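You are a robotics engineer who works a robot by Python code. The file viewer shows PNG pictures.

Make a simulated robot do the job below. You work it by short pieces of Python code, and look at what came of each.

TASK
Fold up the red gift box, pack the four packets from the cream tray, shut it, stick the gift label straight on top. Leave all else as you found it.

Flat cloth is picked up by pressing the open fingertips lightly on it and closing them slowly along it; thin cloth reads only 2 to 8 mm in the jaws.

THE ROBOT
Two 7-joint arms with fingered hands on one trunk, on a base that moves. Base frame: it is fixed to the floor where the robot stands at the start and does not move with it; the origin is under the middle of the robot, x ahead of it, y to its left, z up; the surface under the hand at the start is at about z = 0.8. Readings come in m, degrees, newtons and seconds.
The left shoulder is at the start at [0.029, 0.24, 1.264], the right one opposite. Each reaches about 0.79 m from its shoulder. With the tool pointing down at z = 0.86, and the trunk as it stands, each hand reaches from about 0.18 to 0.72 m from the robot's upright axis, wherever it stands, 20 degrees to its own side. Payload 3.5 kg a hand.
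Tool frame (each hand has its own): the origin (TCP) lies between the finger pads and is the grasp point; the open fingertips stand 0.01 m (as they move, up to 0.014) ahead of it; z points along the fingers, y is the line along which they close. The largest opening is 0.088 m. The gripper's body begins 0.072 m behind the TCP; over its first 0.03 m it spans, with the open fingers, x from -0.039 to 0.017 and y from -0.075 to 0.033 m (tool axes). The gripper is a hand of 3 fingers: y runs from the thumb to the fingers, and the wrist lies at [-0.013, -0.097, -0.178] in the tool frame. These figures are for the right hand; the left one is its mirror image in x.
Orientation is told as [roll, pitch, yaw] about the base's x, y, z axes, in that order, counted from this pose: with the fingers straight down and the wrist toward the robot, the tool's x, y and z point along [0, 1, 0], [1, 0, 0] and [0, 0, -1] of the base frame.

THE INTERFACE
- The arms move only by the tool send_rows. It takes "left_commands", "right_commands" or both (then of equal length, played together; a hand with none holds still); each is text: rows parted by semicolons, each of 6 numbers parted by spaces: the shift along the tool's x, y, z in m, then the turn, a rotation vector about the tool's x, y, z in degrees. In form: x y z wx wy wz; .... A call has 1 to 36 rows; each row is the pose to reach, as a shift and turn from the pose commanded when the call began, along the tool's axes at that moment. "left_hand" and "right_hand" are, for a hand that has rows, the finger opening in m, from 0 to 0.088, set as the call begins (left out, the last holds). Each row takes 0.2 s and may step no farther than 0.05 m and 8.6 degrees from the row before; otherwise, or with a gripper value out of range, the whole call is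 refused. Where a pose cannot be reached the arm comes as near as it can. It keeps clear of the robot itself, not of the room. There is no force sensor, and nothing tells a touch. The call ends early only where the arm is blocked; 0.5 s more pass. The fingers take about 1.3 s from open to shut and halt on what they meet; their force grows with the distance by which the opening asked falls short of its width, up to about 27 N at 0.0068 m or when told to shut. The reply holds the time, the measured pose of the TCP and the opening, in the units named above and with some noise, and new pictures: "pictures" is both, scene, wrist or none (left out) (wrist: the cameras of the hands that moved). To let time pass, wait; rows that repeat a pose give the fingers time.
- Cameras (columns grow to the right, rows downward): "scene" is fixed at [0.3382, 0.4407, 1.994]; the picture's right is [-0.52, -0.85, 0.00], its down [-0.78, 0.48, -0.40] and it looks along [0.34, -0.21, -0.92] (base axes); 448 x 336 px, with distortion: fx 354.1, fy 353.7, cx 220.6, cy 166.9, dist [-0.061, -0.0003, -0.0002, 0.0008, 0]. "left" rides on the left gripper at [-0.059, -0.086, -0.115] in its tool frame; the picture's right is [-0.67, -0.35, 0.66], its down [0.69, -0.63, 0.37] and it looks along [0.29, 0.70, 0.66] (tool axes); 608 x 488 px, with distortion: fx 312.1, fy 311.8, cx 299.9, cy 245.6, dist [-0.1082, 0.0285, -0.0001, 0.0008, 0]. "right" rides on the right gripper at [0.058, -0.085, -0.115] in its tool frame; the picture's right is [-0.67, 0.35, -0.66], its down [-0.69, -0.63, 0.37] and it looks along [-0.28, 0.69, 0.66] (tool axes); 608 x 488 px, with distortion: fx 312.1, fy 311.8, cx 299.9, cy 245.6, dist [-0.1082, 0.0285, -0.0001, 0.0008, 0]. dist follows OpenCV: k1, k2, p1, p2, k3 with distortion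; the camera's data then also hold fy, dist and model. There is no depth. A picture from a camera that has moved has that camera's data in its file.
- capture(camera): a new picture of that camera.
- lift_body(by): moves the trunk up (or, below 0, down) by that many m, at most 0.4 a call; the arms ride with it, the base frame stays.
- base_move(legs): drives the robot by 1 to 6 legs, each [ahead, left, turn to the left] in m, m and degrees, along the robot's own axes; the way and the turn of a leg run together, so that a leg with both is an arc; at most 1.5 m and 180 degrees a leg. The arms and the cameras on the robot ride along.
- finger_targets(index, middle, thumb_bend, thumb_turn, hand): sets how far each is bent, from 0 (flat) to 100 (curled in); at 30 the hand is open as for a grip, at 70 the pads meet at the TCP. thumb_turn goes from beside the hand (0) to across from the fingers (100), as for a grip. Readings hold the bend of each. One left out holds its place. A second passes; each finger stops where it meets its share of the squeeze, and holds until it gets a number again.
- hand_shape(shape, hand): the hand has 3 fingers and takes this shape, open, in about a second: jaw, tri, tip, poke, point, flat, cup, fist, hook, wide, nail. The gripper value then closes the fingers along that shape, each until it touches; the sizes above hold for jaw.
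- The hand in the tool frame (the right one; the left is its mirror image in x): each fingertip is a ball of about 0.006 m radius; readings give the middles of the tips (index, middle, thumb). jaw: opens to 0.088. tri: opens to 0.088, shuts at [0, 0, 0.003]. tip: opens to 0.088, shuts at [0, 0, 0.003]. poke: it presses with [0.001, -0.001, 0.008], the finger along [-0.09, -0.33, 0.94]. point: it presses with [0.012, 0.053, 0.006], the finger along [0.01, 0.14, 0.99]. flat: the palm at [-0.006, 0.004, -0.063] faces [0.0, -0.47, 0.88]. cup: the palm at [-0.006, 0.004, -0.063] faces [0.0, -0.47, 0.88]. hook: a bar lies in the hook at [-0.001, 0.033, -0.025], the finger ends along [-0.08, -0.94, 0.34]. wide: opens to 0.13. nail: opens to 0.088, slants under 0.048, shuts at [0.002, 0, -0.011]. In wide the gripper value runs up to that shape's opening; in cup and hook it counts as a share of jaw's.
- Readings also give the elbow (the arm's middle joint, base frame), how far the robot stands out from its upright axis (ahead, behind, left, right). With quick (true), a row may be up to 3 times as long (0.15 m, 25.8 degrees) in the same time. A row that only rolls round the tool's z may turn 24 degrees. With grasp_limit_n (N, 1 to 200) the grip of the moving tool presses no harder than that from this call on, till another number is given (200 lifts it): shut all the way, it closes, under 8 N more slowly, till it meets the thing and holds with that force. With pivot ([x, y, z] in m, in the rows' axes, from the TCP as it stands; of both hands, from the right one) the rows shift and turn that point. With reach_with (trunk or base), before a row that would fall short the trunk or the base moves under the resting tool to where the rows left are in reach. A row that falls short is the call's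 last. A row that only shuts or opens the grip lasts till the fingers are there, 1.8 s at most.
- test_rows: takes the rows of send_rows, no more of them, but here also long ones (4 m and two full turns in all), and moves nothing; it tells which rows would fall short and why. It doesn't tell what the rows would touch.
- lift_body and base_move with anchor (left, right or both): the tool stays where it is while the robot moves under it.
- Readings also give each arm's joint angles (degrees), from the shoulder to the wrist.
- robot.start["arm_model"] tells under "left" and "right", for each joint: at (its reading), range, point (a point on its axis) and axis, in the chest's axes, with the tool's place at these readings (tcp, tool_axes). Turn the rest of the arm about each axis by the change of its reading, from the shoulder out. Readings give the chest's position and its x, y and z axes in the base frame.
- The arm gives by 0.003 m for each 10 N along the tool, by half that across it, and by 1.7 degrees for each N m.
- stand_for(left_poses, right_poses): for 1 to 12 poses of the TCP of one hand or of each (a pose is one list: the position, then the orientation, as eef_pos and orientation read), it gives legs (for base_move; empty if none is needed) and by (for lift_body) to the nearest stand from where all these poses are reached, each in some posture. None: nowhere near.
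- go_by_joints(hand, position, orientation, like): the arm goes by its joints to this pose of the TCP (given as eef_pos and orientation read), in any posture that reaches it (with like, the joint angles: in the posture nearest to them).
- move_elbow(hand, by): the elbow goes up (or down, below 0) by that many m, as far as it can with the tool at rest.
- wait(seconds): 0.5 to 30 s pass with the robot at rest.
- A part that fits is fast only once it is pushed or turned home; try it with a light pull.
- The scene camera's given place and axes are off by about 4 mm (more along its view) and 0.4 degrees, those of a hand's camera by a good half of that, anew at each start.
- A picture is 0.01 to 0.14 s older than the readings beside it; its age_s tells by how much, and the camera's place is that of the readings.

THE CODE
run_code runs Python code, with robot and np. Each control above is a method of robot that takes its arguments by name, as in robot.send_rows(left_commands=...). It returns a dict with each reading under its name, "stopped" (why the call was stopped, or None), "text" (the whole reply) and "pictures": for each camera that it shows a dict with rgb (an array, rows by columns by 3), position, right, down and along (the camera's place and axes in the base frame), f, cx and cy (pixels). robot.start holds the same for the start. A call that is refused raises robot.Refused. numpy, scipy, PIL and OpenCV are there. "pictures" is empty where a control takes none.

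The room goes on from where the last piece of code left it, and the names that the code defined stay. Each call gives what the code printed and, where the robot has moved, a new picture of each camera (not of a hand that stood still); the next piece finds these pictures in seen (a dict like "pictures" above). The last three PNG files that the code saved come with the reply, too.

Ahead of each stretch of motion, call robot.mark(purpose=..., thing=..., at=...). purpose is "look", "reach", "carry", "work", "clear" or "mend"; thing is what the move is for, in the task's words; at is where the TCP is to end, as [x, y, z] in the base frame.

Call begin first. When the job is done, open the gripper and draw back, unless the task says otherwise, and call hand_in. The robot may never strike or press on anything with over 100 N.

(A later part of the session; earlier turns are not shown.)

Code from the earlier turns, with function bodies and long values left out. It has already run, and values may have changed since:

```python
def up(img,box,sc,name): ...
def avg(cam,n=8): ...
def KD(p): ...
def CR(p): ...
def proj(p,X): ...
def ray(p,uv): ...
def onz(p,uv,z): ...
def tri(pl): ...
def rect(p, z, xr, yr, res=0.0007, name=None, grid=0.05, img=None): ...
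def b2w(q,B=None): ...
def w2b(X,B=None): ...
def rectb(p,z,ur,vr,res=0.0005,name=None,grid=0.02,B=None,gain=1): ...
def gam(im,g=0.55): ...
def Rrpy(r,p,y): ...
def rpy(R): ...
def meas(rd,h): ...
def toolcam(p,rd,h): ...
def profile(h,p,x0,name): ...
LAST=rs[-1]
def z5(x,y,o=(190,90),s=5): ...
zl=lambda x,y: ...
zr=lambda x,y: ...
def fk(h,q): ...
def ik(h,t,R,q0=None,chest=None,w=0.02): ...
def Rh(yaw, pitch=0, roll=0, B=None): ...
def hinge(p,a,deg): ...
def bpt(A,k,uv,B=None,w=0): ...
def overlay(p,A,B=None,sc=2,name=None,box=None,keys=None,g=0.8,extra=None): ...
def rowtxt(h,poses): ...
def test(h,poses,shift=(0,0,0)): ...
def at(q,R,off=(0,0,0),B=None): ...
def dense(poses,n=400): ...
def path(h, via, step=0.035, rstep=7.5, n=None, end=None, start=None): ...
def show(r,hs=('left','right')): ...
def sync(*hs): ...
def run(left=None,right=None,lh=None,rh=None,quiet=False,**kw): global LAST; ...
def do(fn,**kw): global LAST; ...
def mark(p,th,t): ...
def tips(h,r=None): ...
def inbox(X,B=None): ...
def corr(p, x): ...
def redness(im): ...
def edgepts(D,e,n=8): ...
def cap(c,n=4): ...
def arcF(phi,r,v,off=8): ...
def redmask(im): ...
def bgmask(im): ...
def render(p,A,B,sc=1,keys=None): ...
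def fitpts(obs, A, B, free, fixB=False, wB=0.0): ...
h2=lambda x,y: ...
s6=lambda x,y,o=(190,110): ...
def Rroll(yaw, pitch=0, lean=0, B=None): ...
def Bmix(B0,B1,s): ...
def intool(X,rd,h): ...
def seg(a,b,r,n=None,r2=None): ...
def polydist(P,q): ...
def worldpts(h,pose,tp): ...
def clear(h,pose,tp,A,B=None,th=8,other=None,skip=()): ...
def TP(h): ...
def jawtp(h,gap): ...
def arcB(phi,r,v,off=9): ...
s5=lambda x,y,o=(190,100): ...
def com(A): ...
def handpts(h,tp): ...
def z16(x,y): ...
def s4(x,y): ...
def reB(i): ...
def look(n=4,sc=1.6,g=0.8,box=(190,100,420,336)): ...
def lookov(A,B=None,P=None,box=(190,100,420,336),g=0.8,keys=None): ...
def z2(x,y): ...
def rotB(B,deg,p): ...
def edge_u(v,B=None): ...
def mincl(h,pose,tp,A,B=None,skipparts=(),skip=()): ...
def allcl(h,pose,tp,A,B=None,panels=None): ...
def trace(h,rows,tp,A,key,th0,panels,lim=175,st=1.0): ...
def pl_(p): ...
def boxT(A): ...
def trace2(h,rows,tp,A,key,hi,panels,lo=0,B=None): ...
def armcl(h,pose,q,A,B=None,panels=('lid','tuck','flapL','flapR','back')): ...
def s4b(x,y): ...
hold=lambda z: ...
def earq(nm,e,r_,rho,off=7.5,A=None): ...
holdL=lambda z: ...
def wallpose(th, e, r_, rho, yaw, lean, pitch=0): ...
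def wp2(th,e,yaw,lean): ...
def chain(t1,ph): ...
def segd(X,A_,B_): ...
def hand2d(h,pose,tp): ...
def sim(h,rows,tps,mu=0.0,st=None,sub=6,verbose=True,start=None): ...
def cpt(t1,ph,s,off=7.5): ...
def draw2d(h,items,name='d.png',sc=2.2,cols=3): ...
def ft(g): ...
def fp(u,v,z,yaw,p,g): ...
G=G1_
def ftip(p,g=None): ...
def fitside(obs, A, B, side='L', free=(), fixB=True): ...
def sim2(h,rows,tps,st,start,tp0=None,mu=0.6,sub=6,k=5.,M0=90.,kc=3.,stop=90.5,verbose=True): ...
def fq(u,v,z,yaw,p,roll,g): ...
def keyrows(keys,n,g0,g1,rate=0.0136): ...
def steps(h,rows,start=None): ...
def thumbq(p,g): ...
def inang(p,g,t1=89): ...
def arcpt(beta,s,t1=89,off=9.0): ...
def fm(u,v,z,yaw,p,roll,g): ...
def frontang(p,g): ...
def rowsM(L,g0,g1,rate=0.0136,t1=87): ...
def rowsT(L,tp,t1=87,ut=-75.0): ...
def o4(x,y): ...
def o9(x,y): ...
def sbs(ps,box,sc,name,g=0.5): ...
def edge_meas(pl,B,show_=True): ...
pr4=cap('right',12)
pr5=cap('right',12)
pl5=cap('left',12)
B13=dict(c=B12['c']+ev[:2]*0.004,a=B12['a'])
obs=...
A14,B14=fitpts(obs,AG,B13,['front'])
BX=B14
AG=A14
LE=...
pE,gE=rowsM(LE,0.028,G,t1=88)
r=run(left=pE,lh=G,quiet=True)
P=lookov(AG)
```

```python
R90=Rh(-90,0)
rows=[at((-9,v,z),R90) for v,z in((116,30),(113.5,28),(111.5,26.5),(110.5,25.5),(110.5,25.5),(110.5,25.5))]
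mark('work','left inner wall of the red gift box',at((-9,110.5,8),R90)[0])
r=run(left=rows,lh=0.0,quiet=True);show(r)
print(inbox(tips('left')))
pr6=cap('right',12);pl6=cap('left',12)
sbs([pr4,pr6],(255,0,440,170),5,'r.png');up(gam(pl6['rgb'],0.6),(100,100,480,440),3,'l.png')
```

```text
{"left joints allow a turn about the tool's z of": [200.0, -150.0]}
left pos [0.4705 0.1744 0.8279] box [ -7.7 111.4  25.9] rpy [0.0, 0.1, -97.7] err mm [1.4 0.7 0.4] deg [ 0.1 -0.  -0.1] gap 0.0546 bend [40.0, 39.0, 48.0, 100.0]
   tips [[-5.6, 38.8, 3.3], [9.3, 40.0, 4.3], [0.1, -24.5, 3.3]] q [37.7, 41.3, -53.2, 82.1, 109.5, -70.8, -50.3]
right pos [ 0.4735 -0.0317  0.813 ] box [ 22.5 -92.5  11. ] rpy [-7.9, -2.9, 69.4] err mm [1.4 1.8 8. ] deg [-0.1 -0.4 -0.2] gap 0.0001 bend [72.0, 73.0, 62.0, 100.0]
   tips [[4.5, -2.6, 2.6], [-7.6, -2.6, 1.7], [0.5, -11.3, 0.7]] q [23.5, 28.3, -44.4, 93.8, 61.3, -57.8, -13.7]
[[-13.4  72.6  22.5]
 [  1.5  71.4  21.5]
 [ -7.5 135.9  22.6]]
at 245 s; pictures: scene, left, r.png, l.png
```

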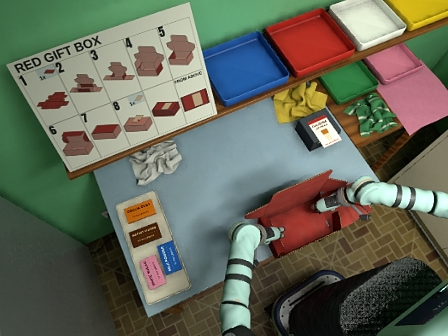

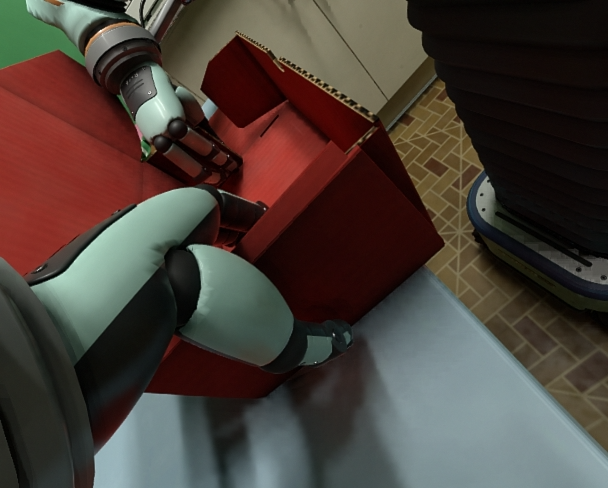

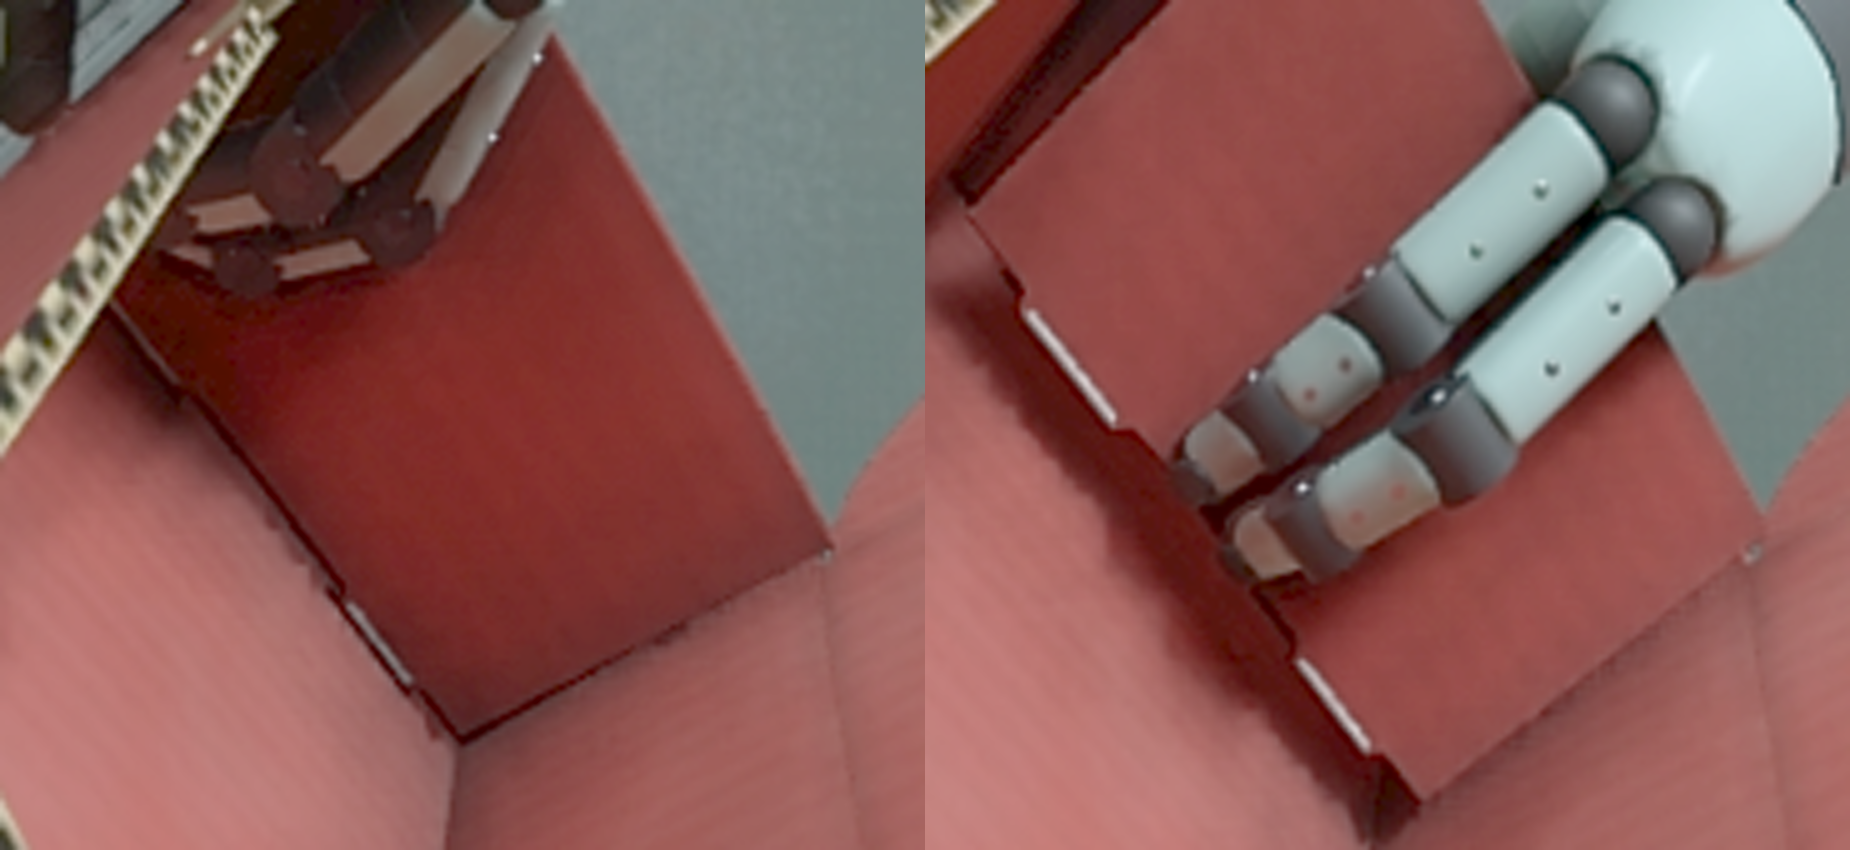

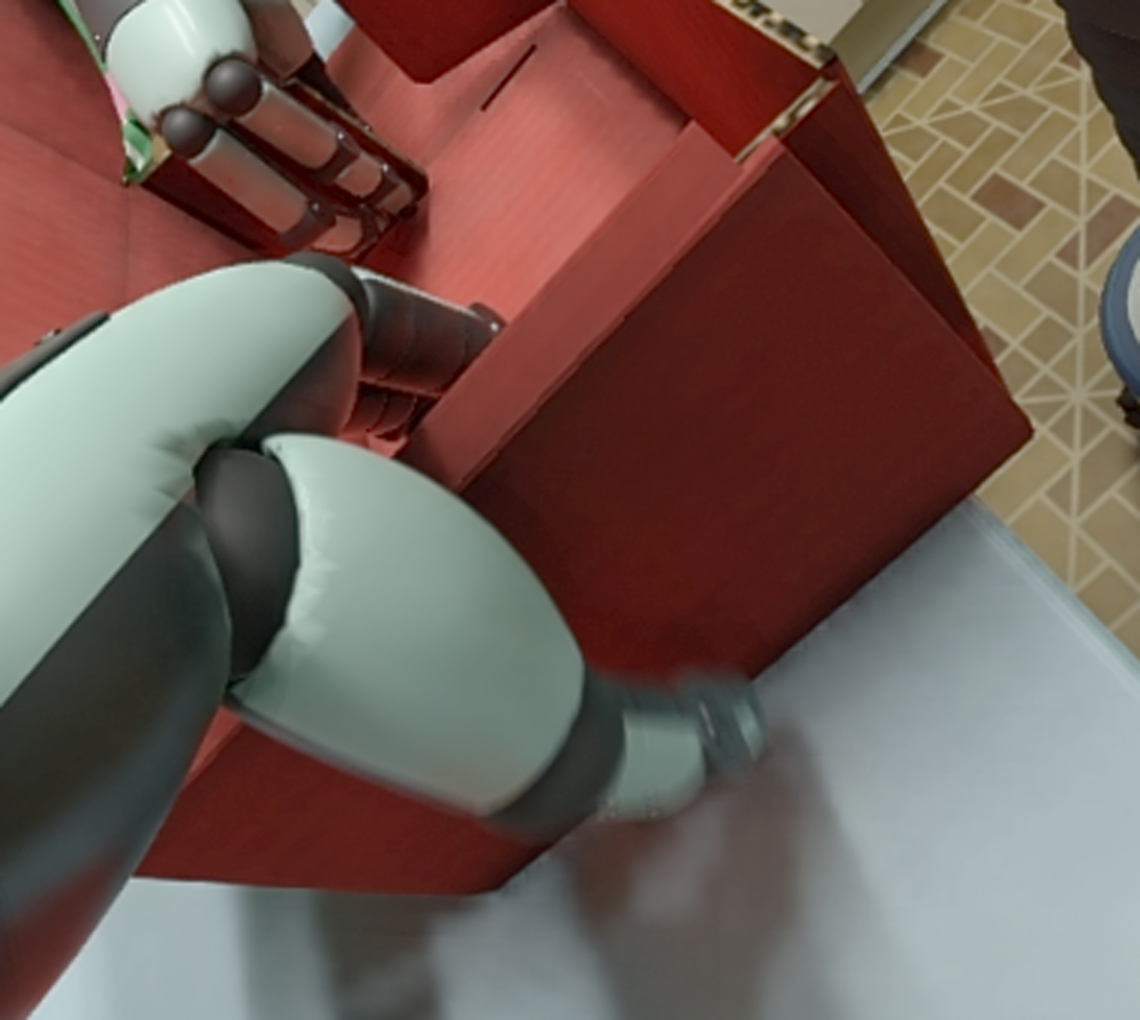

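```python
r=do('wait',seconds=2.0);show(r,['left'])
print(inbox(tips('left')))
pr6=cap('right',6);pl6=cap('left',6)
sbs([pr4,pr6],(255,0,440,170),5,'r.png');up(gam(pl6['rgb'],0.6),(100,100,480,440),3,'l.png')
```

```text
left pos [0.4719 0.1785 0.8252] box [ -6.8 115.7  23.2] rpy [0.0, 0.4, -97.6] err mm [ 2.8  4.8 -2.3] deg [ 0.4 -0.1 -0. ] gap 0.0166 bend [55.0, 54.0, 73.0, 100.0]
   tips [[-4.9, 22.8, 3.1], [9.0, 23.7, 2.8], [-1.1, 2.9, 0.8]] q [37.6, 41.5, -53.2, 82.0, 109.3, -70.9, -50.4]
[[-11.7  92.9  19.9]
 [  2.2  92.   20.2]
 [ -7.9 112.8  22.4]]
at 248 s; pictures: scene, left, r.png, l.png
```

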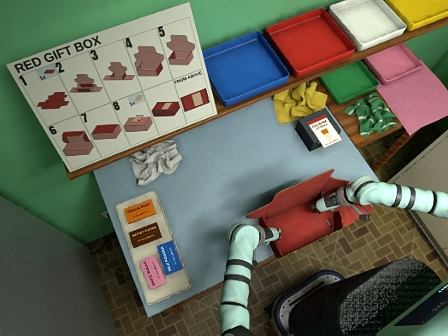

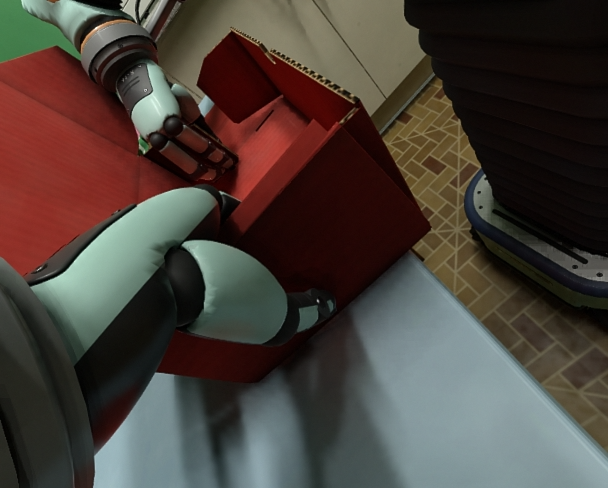

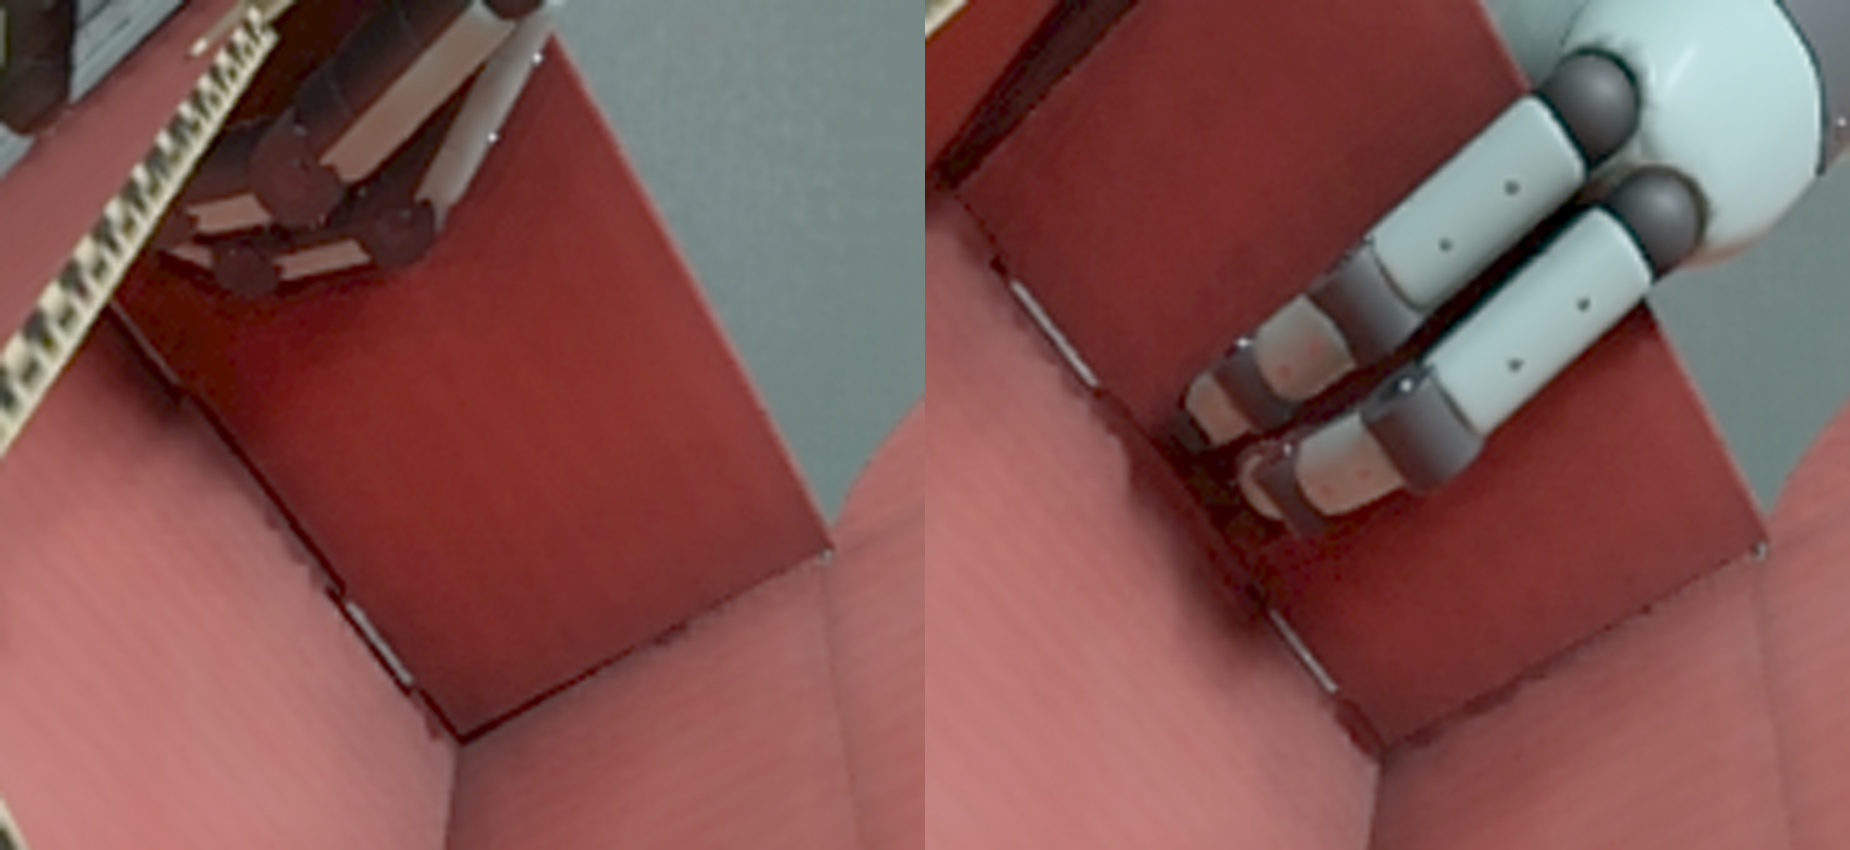

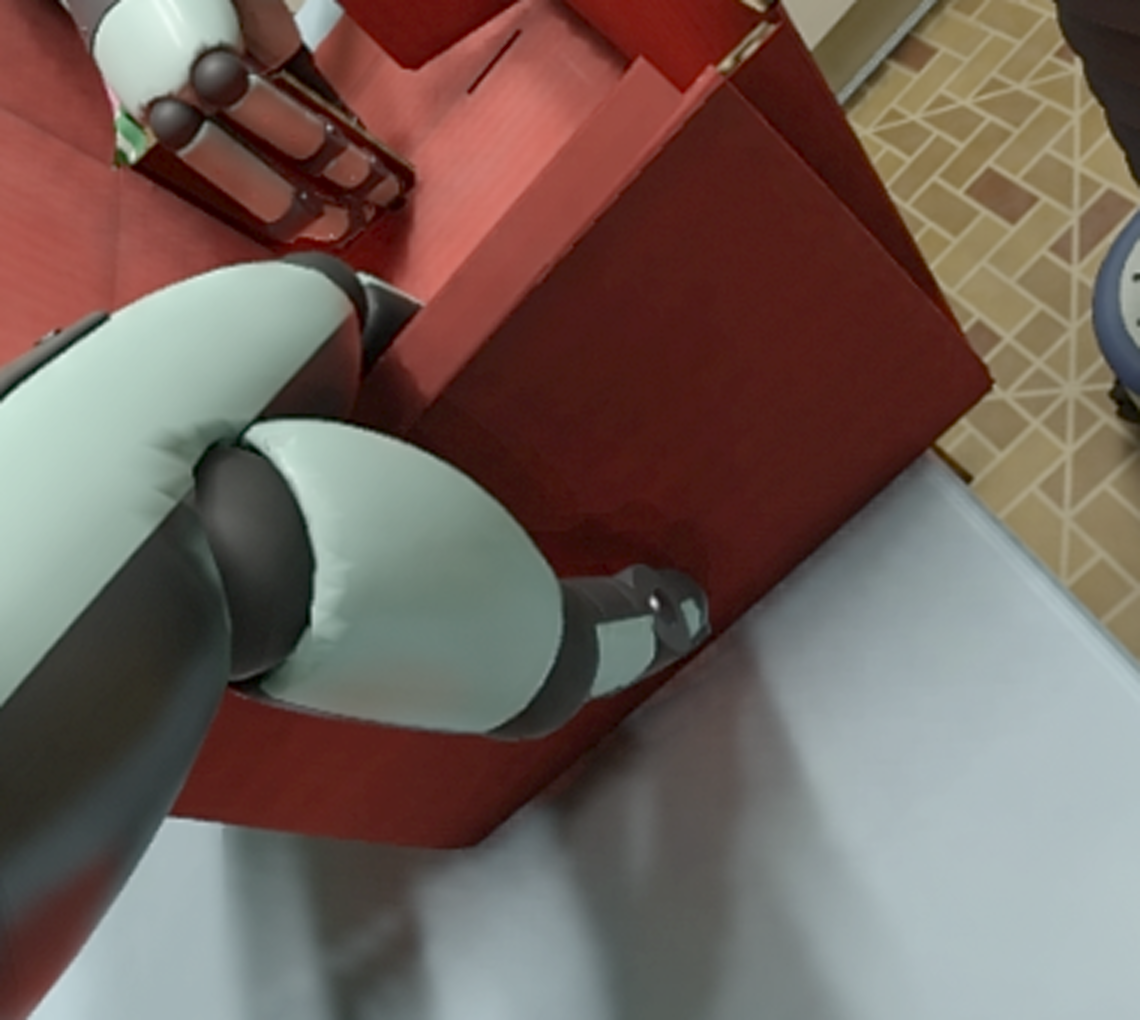

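```python
show(LAST)
AG.update(front=83,outL=90,spL=89,inL=89)
P=lookov(AG)
```

```text
left pos [0.4719 0.1785 0.8252] box [ -6.8 115.7  23.2] rpy [0.0, 0.4, -97.6] err mm [ 2.8  4.8 -2.3] deg [ 0.4 -0.1 -0. ] gap 0.0166 bend [55.0, 54.0, 73.0, 100.0]
   tips [[-4.9, 22.8, 3.1], [9.0, 23.7, 2.8], [-1.1, 2.9, 0.8]] q [37.6, 41.5, -53.2, 82.0, 109.3, -70.9, -50.4]
right pos [ 0.4726 -0.0319  0.8137] box [ 21.6 -92.8  11.7] rpy [-7.9, -2.7, 69.4] err mm [0.5 1.6 8.7] deg [-0.3 -0.3 -0.2] gap 0.0001 bend [72.0, 73.0, 62.0, 100.0]
   tips [[4.7, -2.6, 1.9], [-7.6, -2.6, 1.7], [0.6, -11.7, 1.0]] q [23.5, 28.4, -44.3, 93.8, 61.3, -57.8, -13.7]
at 248 s; pictures: s.png, l.png, r.png
```

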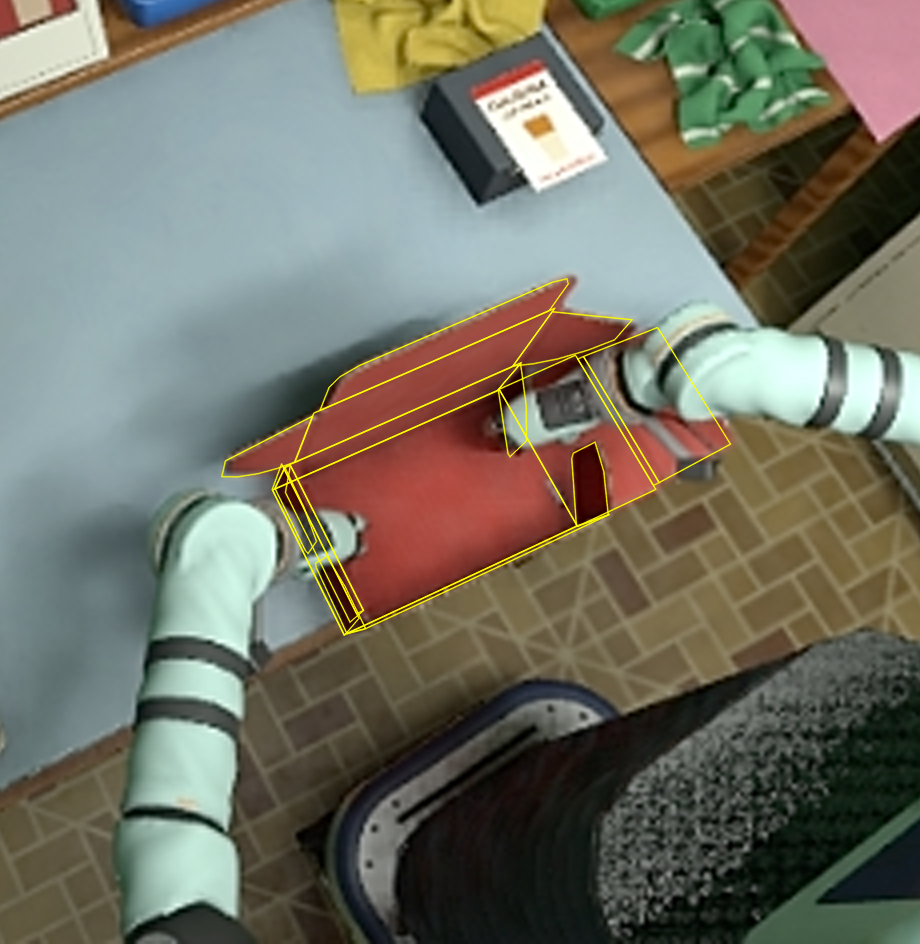

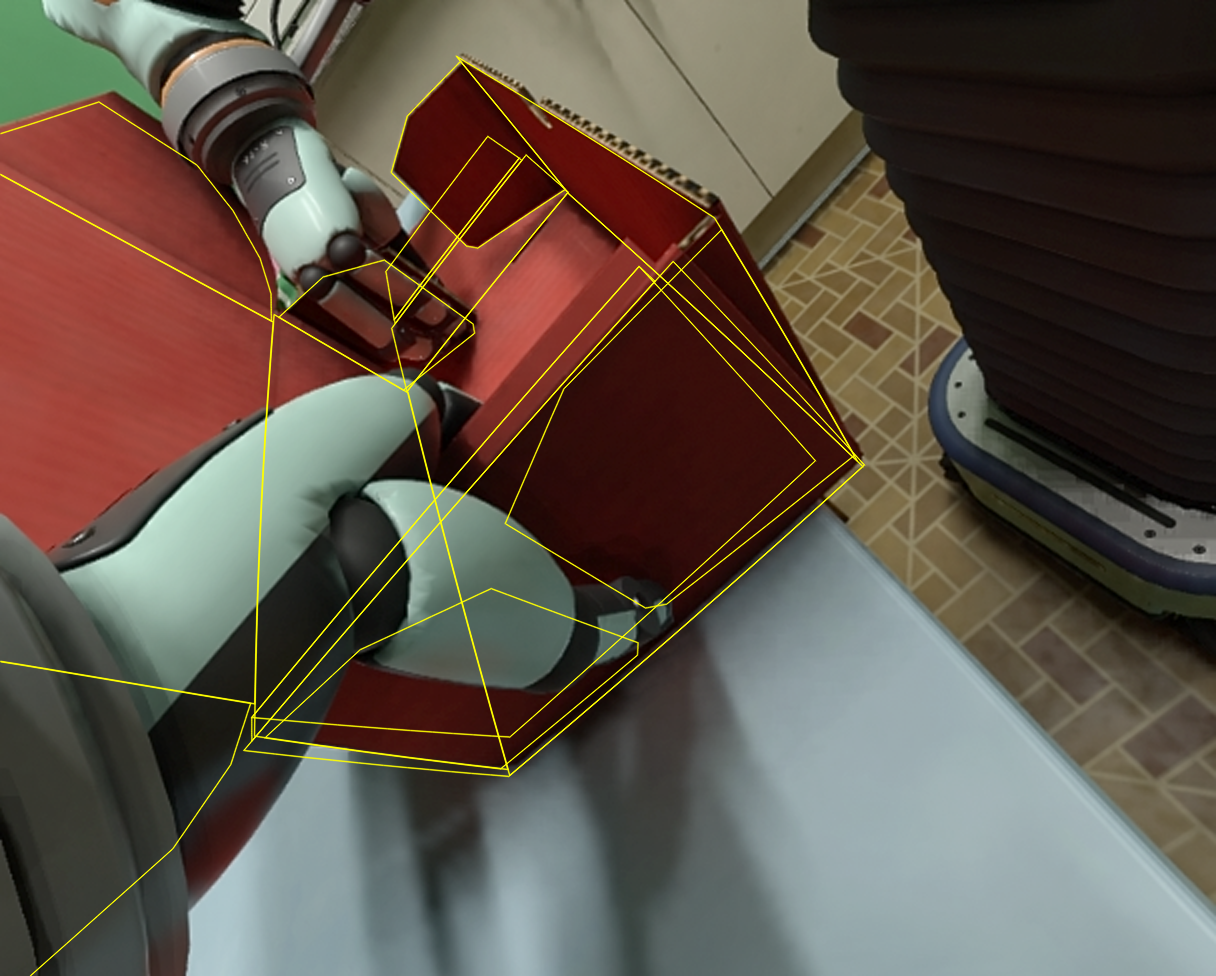

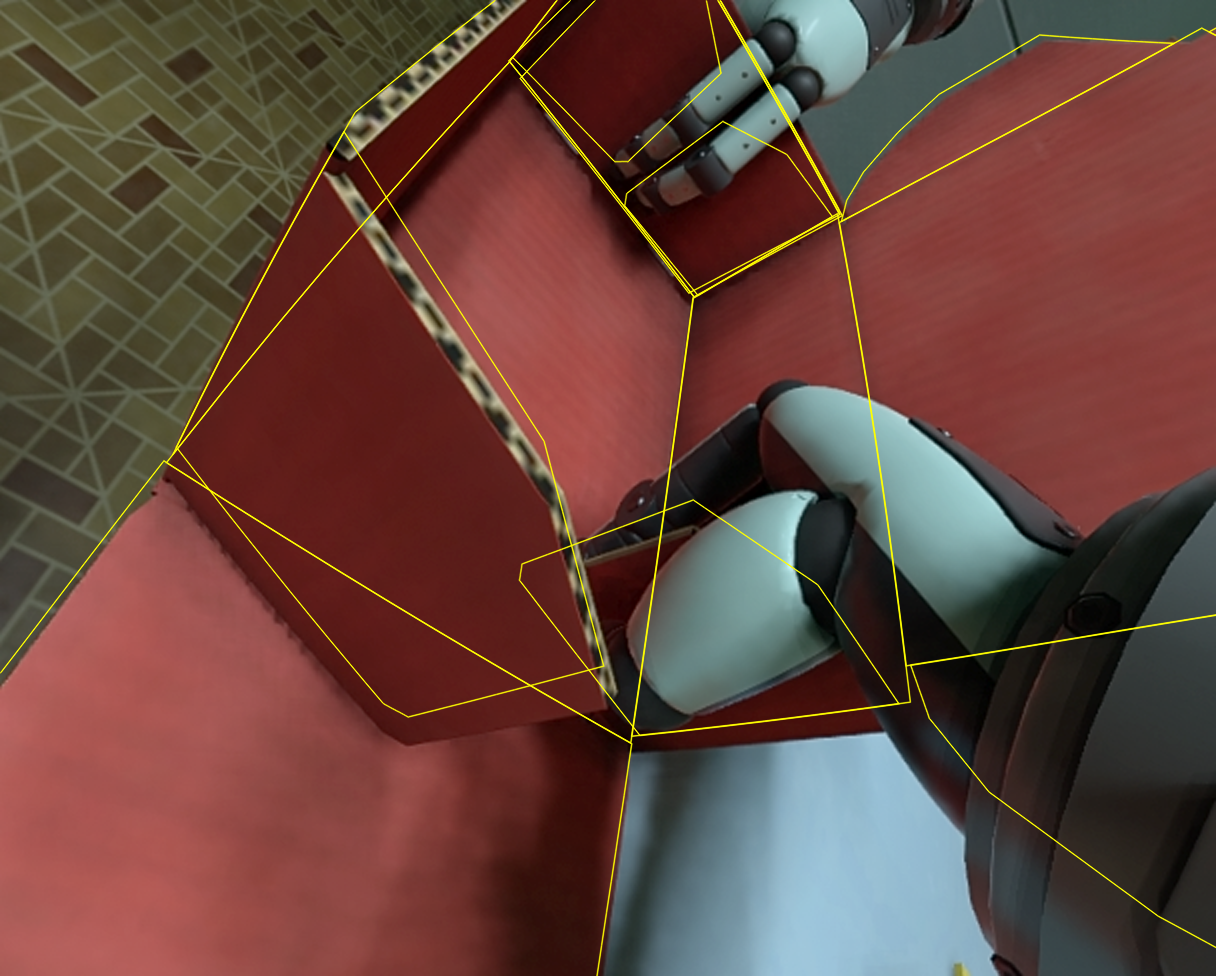

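```python
rows=[at((-9,v,z),R90) for v,z in((114,26),(117.5,26.5),(120,26.5),(120,26.5))]
r=run(left=rows,quiet=True);show(r)
print(inbox(tips('left')))
pr6=cap('right',8);pl6=cap('left',8)
sbs([pr4,pr6],(255,0,440,170),5,'r.png');up(gam(pl6['rgb'],0.6),(100,100,480,440),3,'l.png')
```

```text
{"left joints allow a turn about the tool's z of": [200.0, -150.0]}
left pos [0.4741 0.1826 0.8268] box [ -5.2 120.   24.8] rpy [0.0, 0.2, -97.5] err mm [ 3.8 -0.5 -1.7] deg [ 0.2 -0.   0.1] gap 0.0118 bend [52.0, 52.0, 70.0, 100.0]
   tips [[-4.1, 25.0, 2.7], [8.6, 25.8, 3.5], [-0.1, 6.0, 0.9]] q [37.3, 42.1, -52.6, 81.6, 110.4, -71.4, -51.5]
right pos [ 0.4729 -0.032   0.8136] box [ 21.9 -92.9  11.6] rpy [-7.9, -3.0, 69.5] err mm [0.8 1.5 8.6] deg [-0.  -0.4 -0.1] gap 0.0001 bend [72.0, 73.0, 62.0, 100.0]
   tips [[4.9, -3.1, 1.8], [-7.6, -2.6, 1.7], [0.6, -11.7, 1.0]] q [23.6, 28.4, -44.3, 93.8, 61.4, -57.8, -13.7]
[[ -9.3  95.   22. ]
 [  3.4  94.2  21.2]
 [ -5.3 114.   23.9]]
at 249 s; pictures: scene, left, r.png, l.png
```

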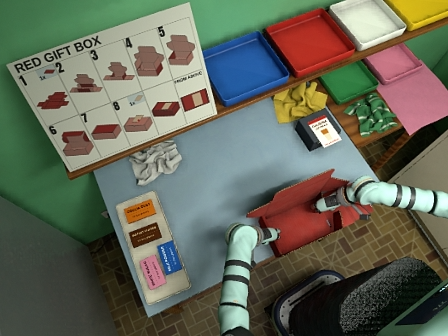

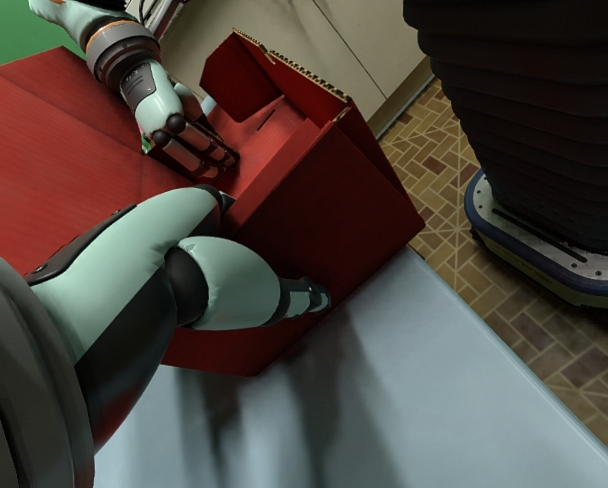

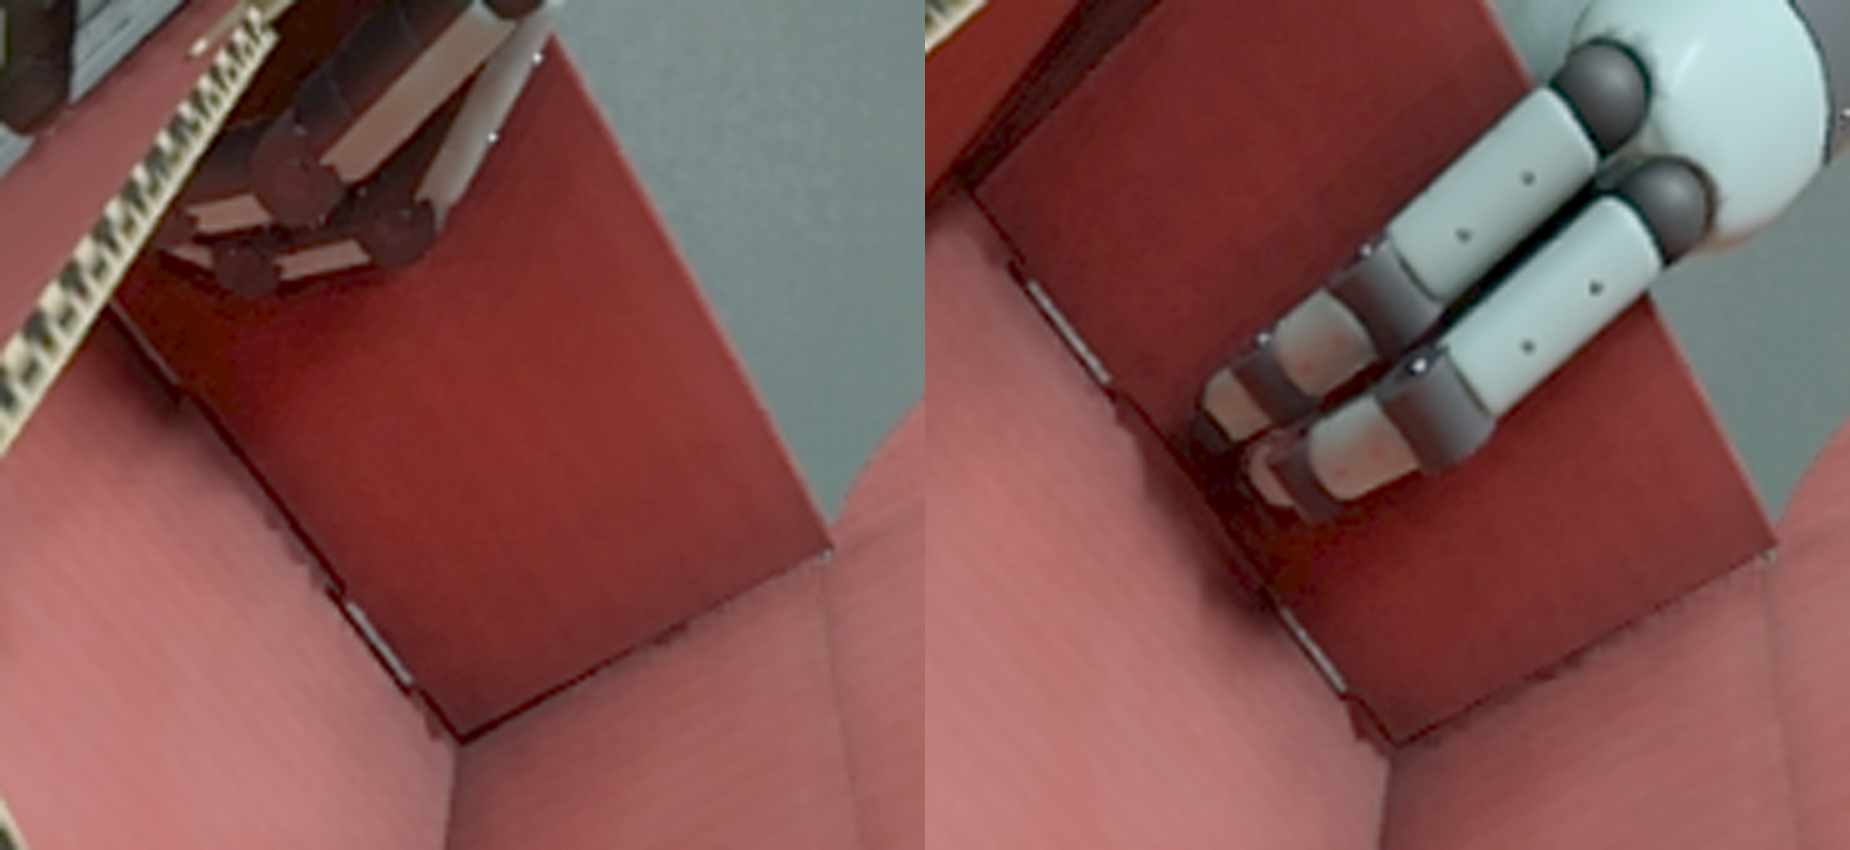

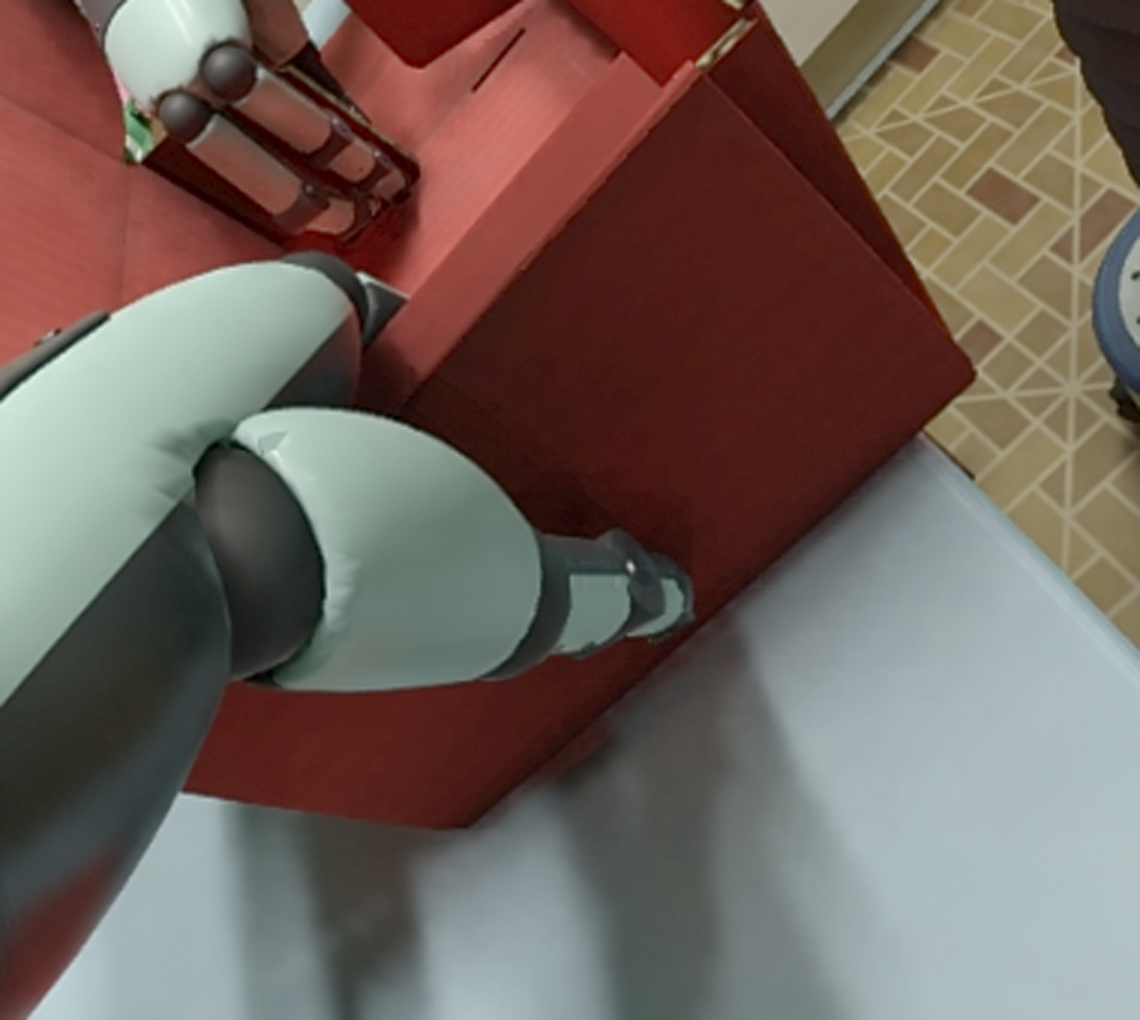

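```python
rows=[at((-9,120.5,z),R90) for z in (22,17,13,13)]
r=run(left=rows,quiet=True);show(r)
print([l for l in r['text'].split('\n') if not l.startswith(('left','right','stands','trunk','chest'))])
print(inbox(tips('left')))
pr7=cap('right',8);pl7=cap('left',8)
sbs([pr6,pr7],(255,0,440,170),5,'r.png');sbs([pl6,pl7],(200,90,400,260),4,'l.png',0.6)
```

```text
{"left joints allow a turn about the tool's z of": [190.0, -150.0]}
left pos [0.4747 0.182  0.8215] box [ -4.5 119.5  19.5] rpy [0.2, -0.4, -97.4] err mm [ 4.3 -1.6  6.5] deg [-0.4 -0.1  0.2] gap 0.0119 bend [54.0, 54.0, 70.0, 100.0]
   tips [[-4.8, 23.9, 3.3], [8.5, 24.4, 2.0], [-0.1, 6.0, 0.9]] q [36.9, 41.2, -52.2, 79.9, 110.7, -71.0, -53.3]
right pos [ 0.4724 -0.0322  0.8136] box [ 21.5 -93.1  11.6] rpy [-8.0, -3.0, 69.5] err mm [0.3 1.3 8.6] deg [-0.1 -0.5 -0.1] gap 0.0001 bend [72.0, 73.0, 62.0, 100.0]
   tips [[4.9, -3.1, 1.8], [-7.6, -2.6, 1.7], [0.6, -11.7, 1.0]] q [23.6, 28.3, -44.3, 93.5, 61.4, -57.7, -13.9]
['clock: 249.7', 'robot x, y, heading: [0.0593, 0.0289, 0.0]']
[[ -9.2  95.6  16.4]
 [  4.1  95.1  17.7]
 [ -4.6 113.5  18.6]]
at 250 s; pictures: scene, left, r.png, l.png
```

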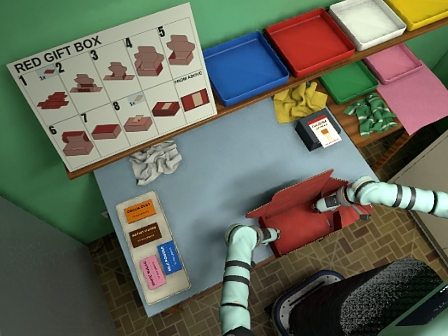

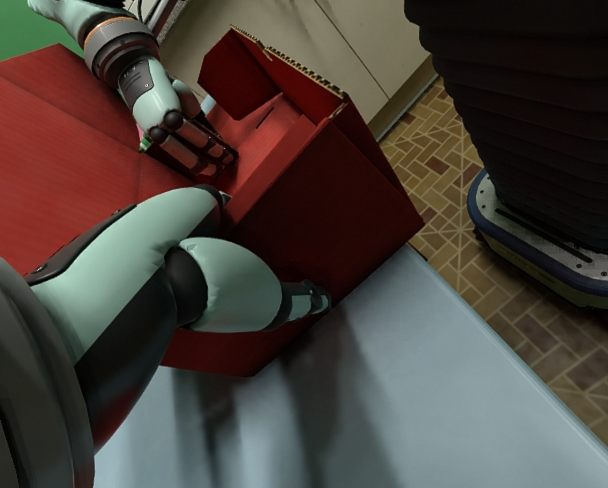

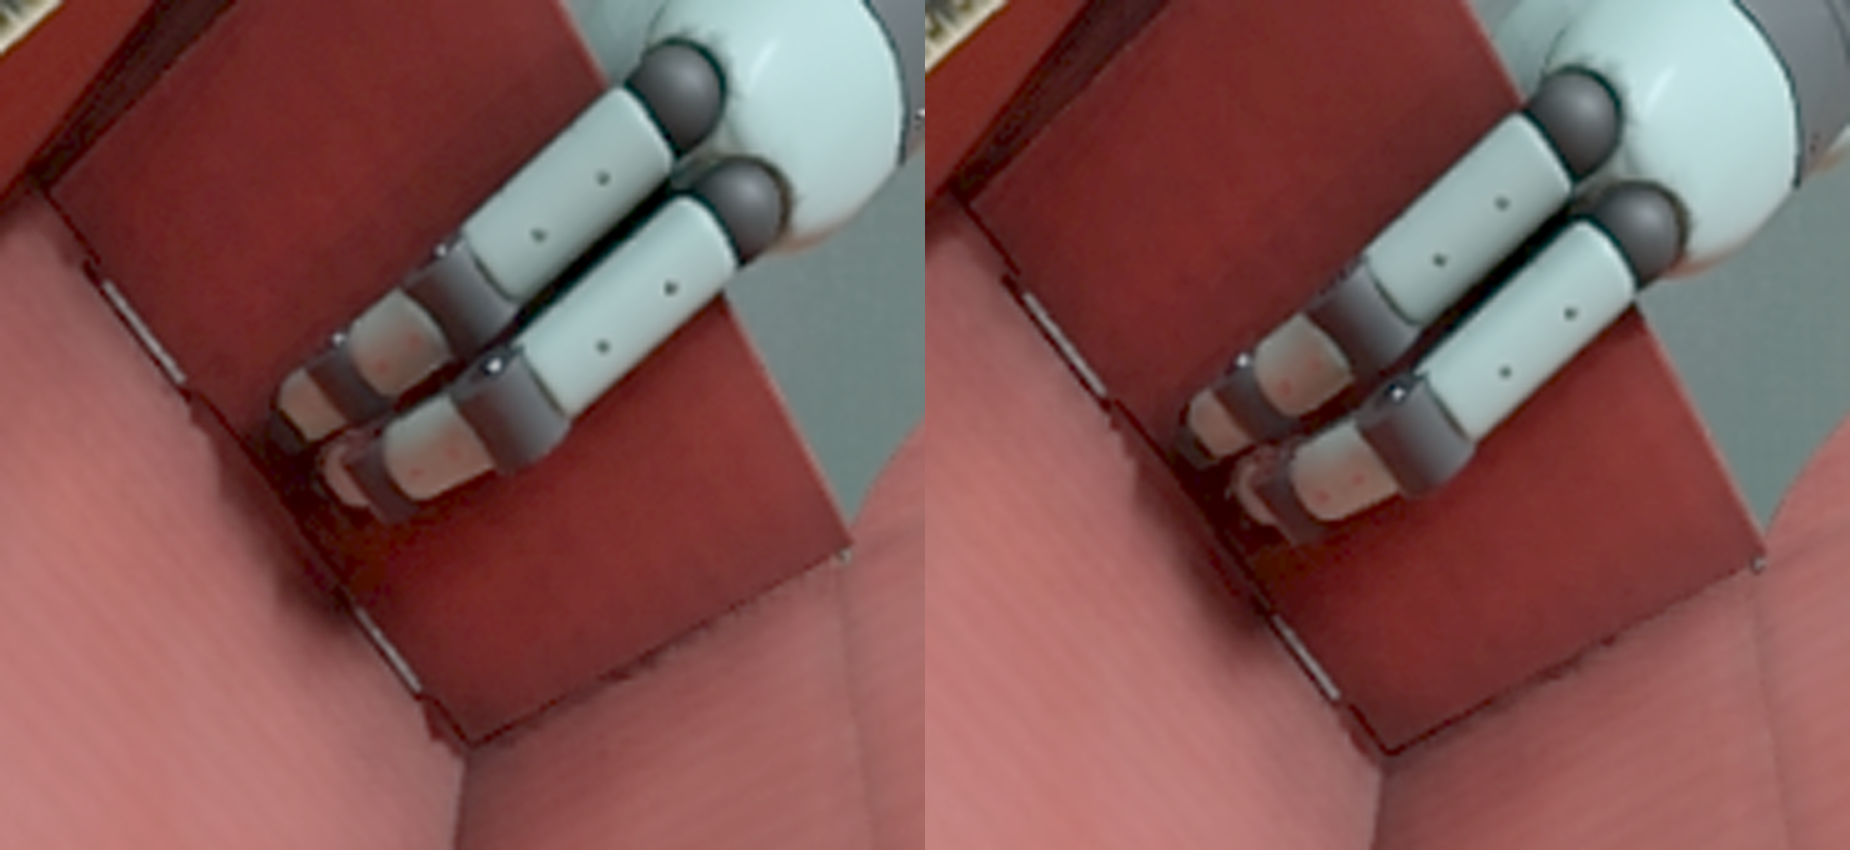

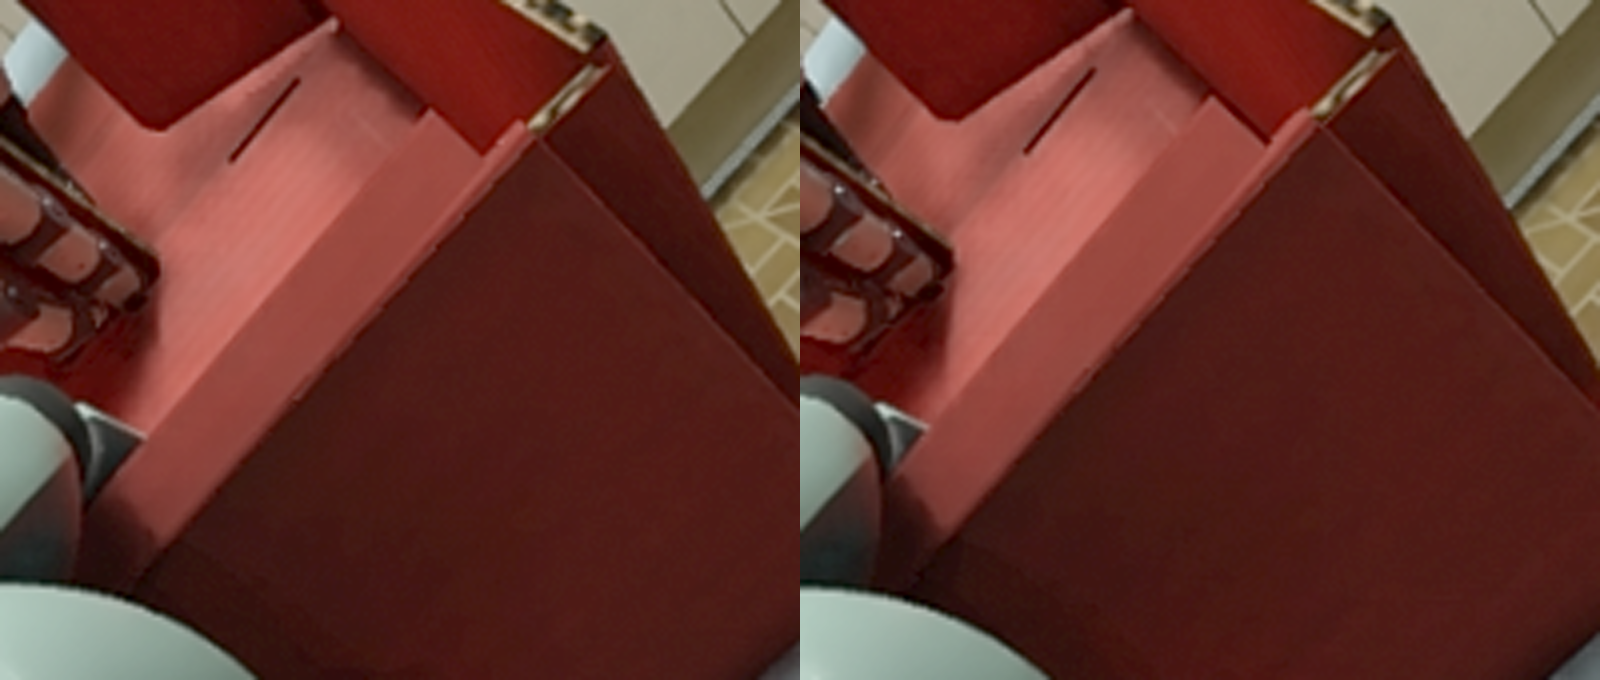

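```python
def spine_tilt(pl,pa,pb,B=None):
    # pa: spine/outer junction, pb: spine's inner top corner, both at the front end (u=-64)
    B=B or BX;o=[]
    for q in(pa,pb):
        d=ray(pl,q)[0];c=pl['position'];a=inbox(c,B);b=inbox(c+d*0.2,B);o.append((a,(b-a)/np.linalg.norm(b-a)))
    a,d=o[0];s=(112.0-a[1])/d[1];A_=a+s*d
    a,d=o[1];n=np.array([-d[2],d[1]]);n/=np.linalg.norm(n);w=abs((A_[1:]-a[1:])@n);el=np.degrees(np.arctan2(-d[2],-d[1]))
    print('junction',A_.round(1),'apparent width',round(w,2),'elev',round(el,1),'tilt',np.degrees(np.arcsin(min(w/6,1)))-el)
up(gam(pl7['rgb'],0.5),(280,95,350,150),16,'l.png')
spine_tilt(pl7,np.array([200+(1268-800)/4,90+145/4]),np.array([200+(1213-800)/4,90+95/4]))
```

```text
junction [-63.3 112.   79.5] apparent width 5.74 elev 27.6 tilt 45.65125797098665
at 250 s; pictures: l.png
```

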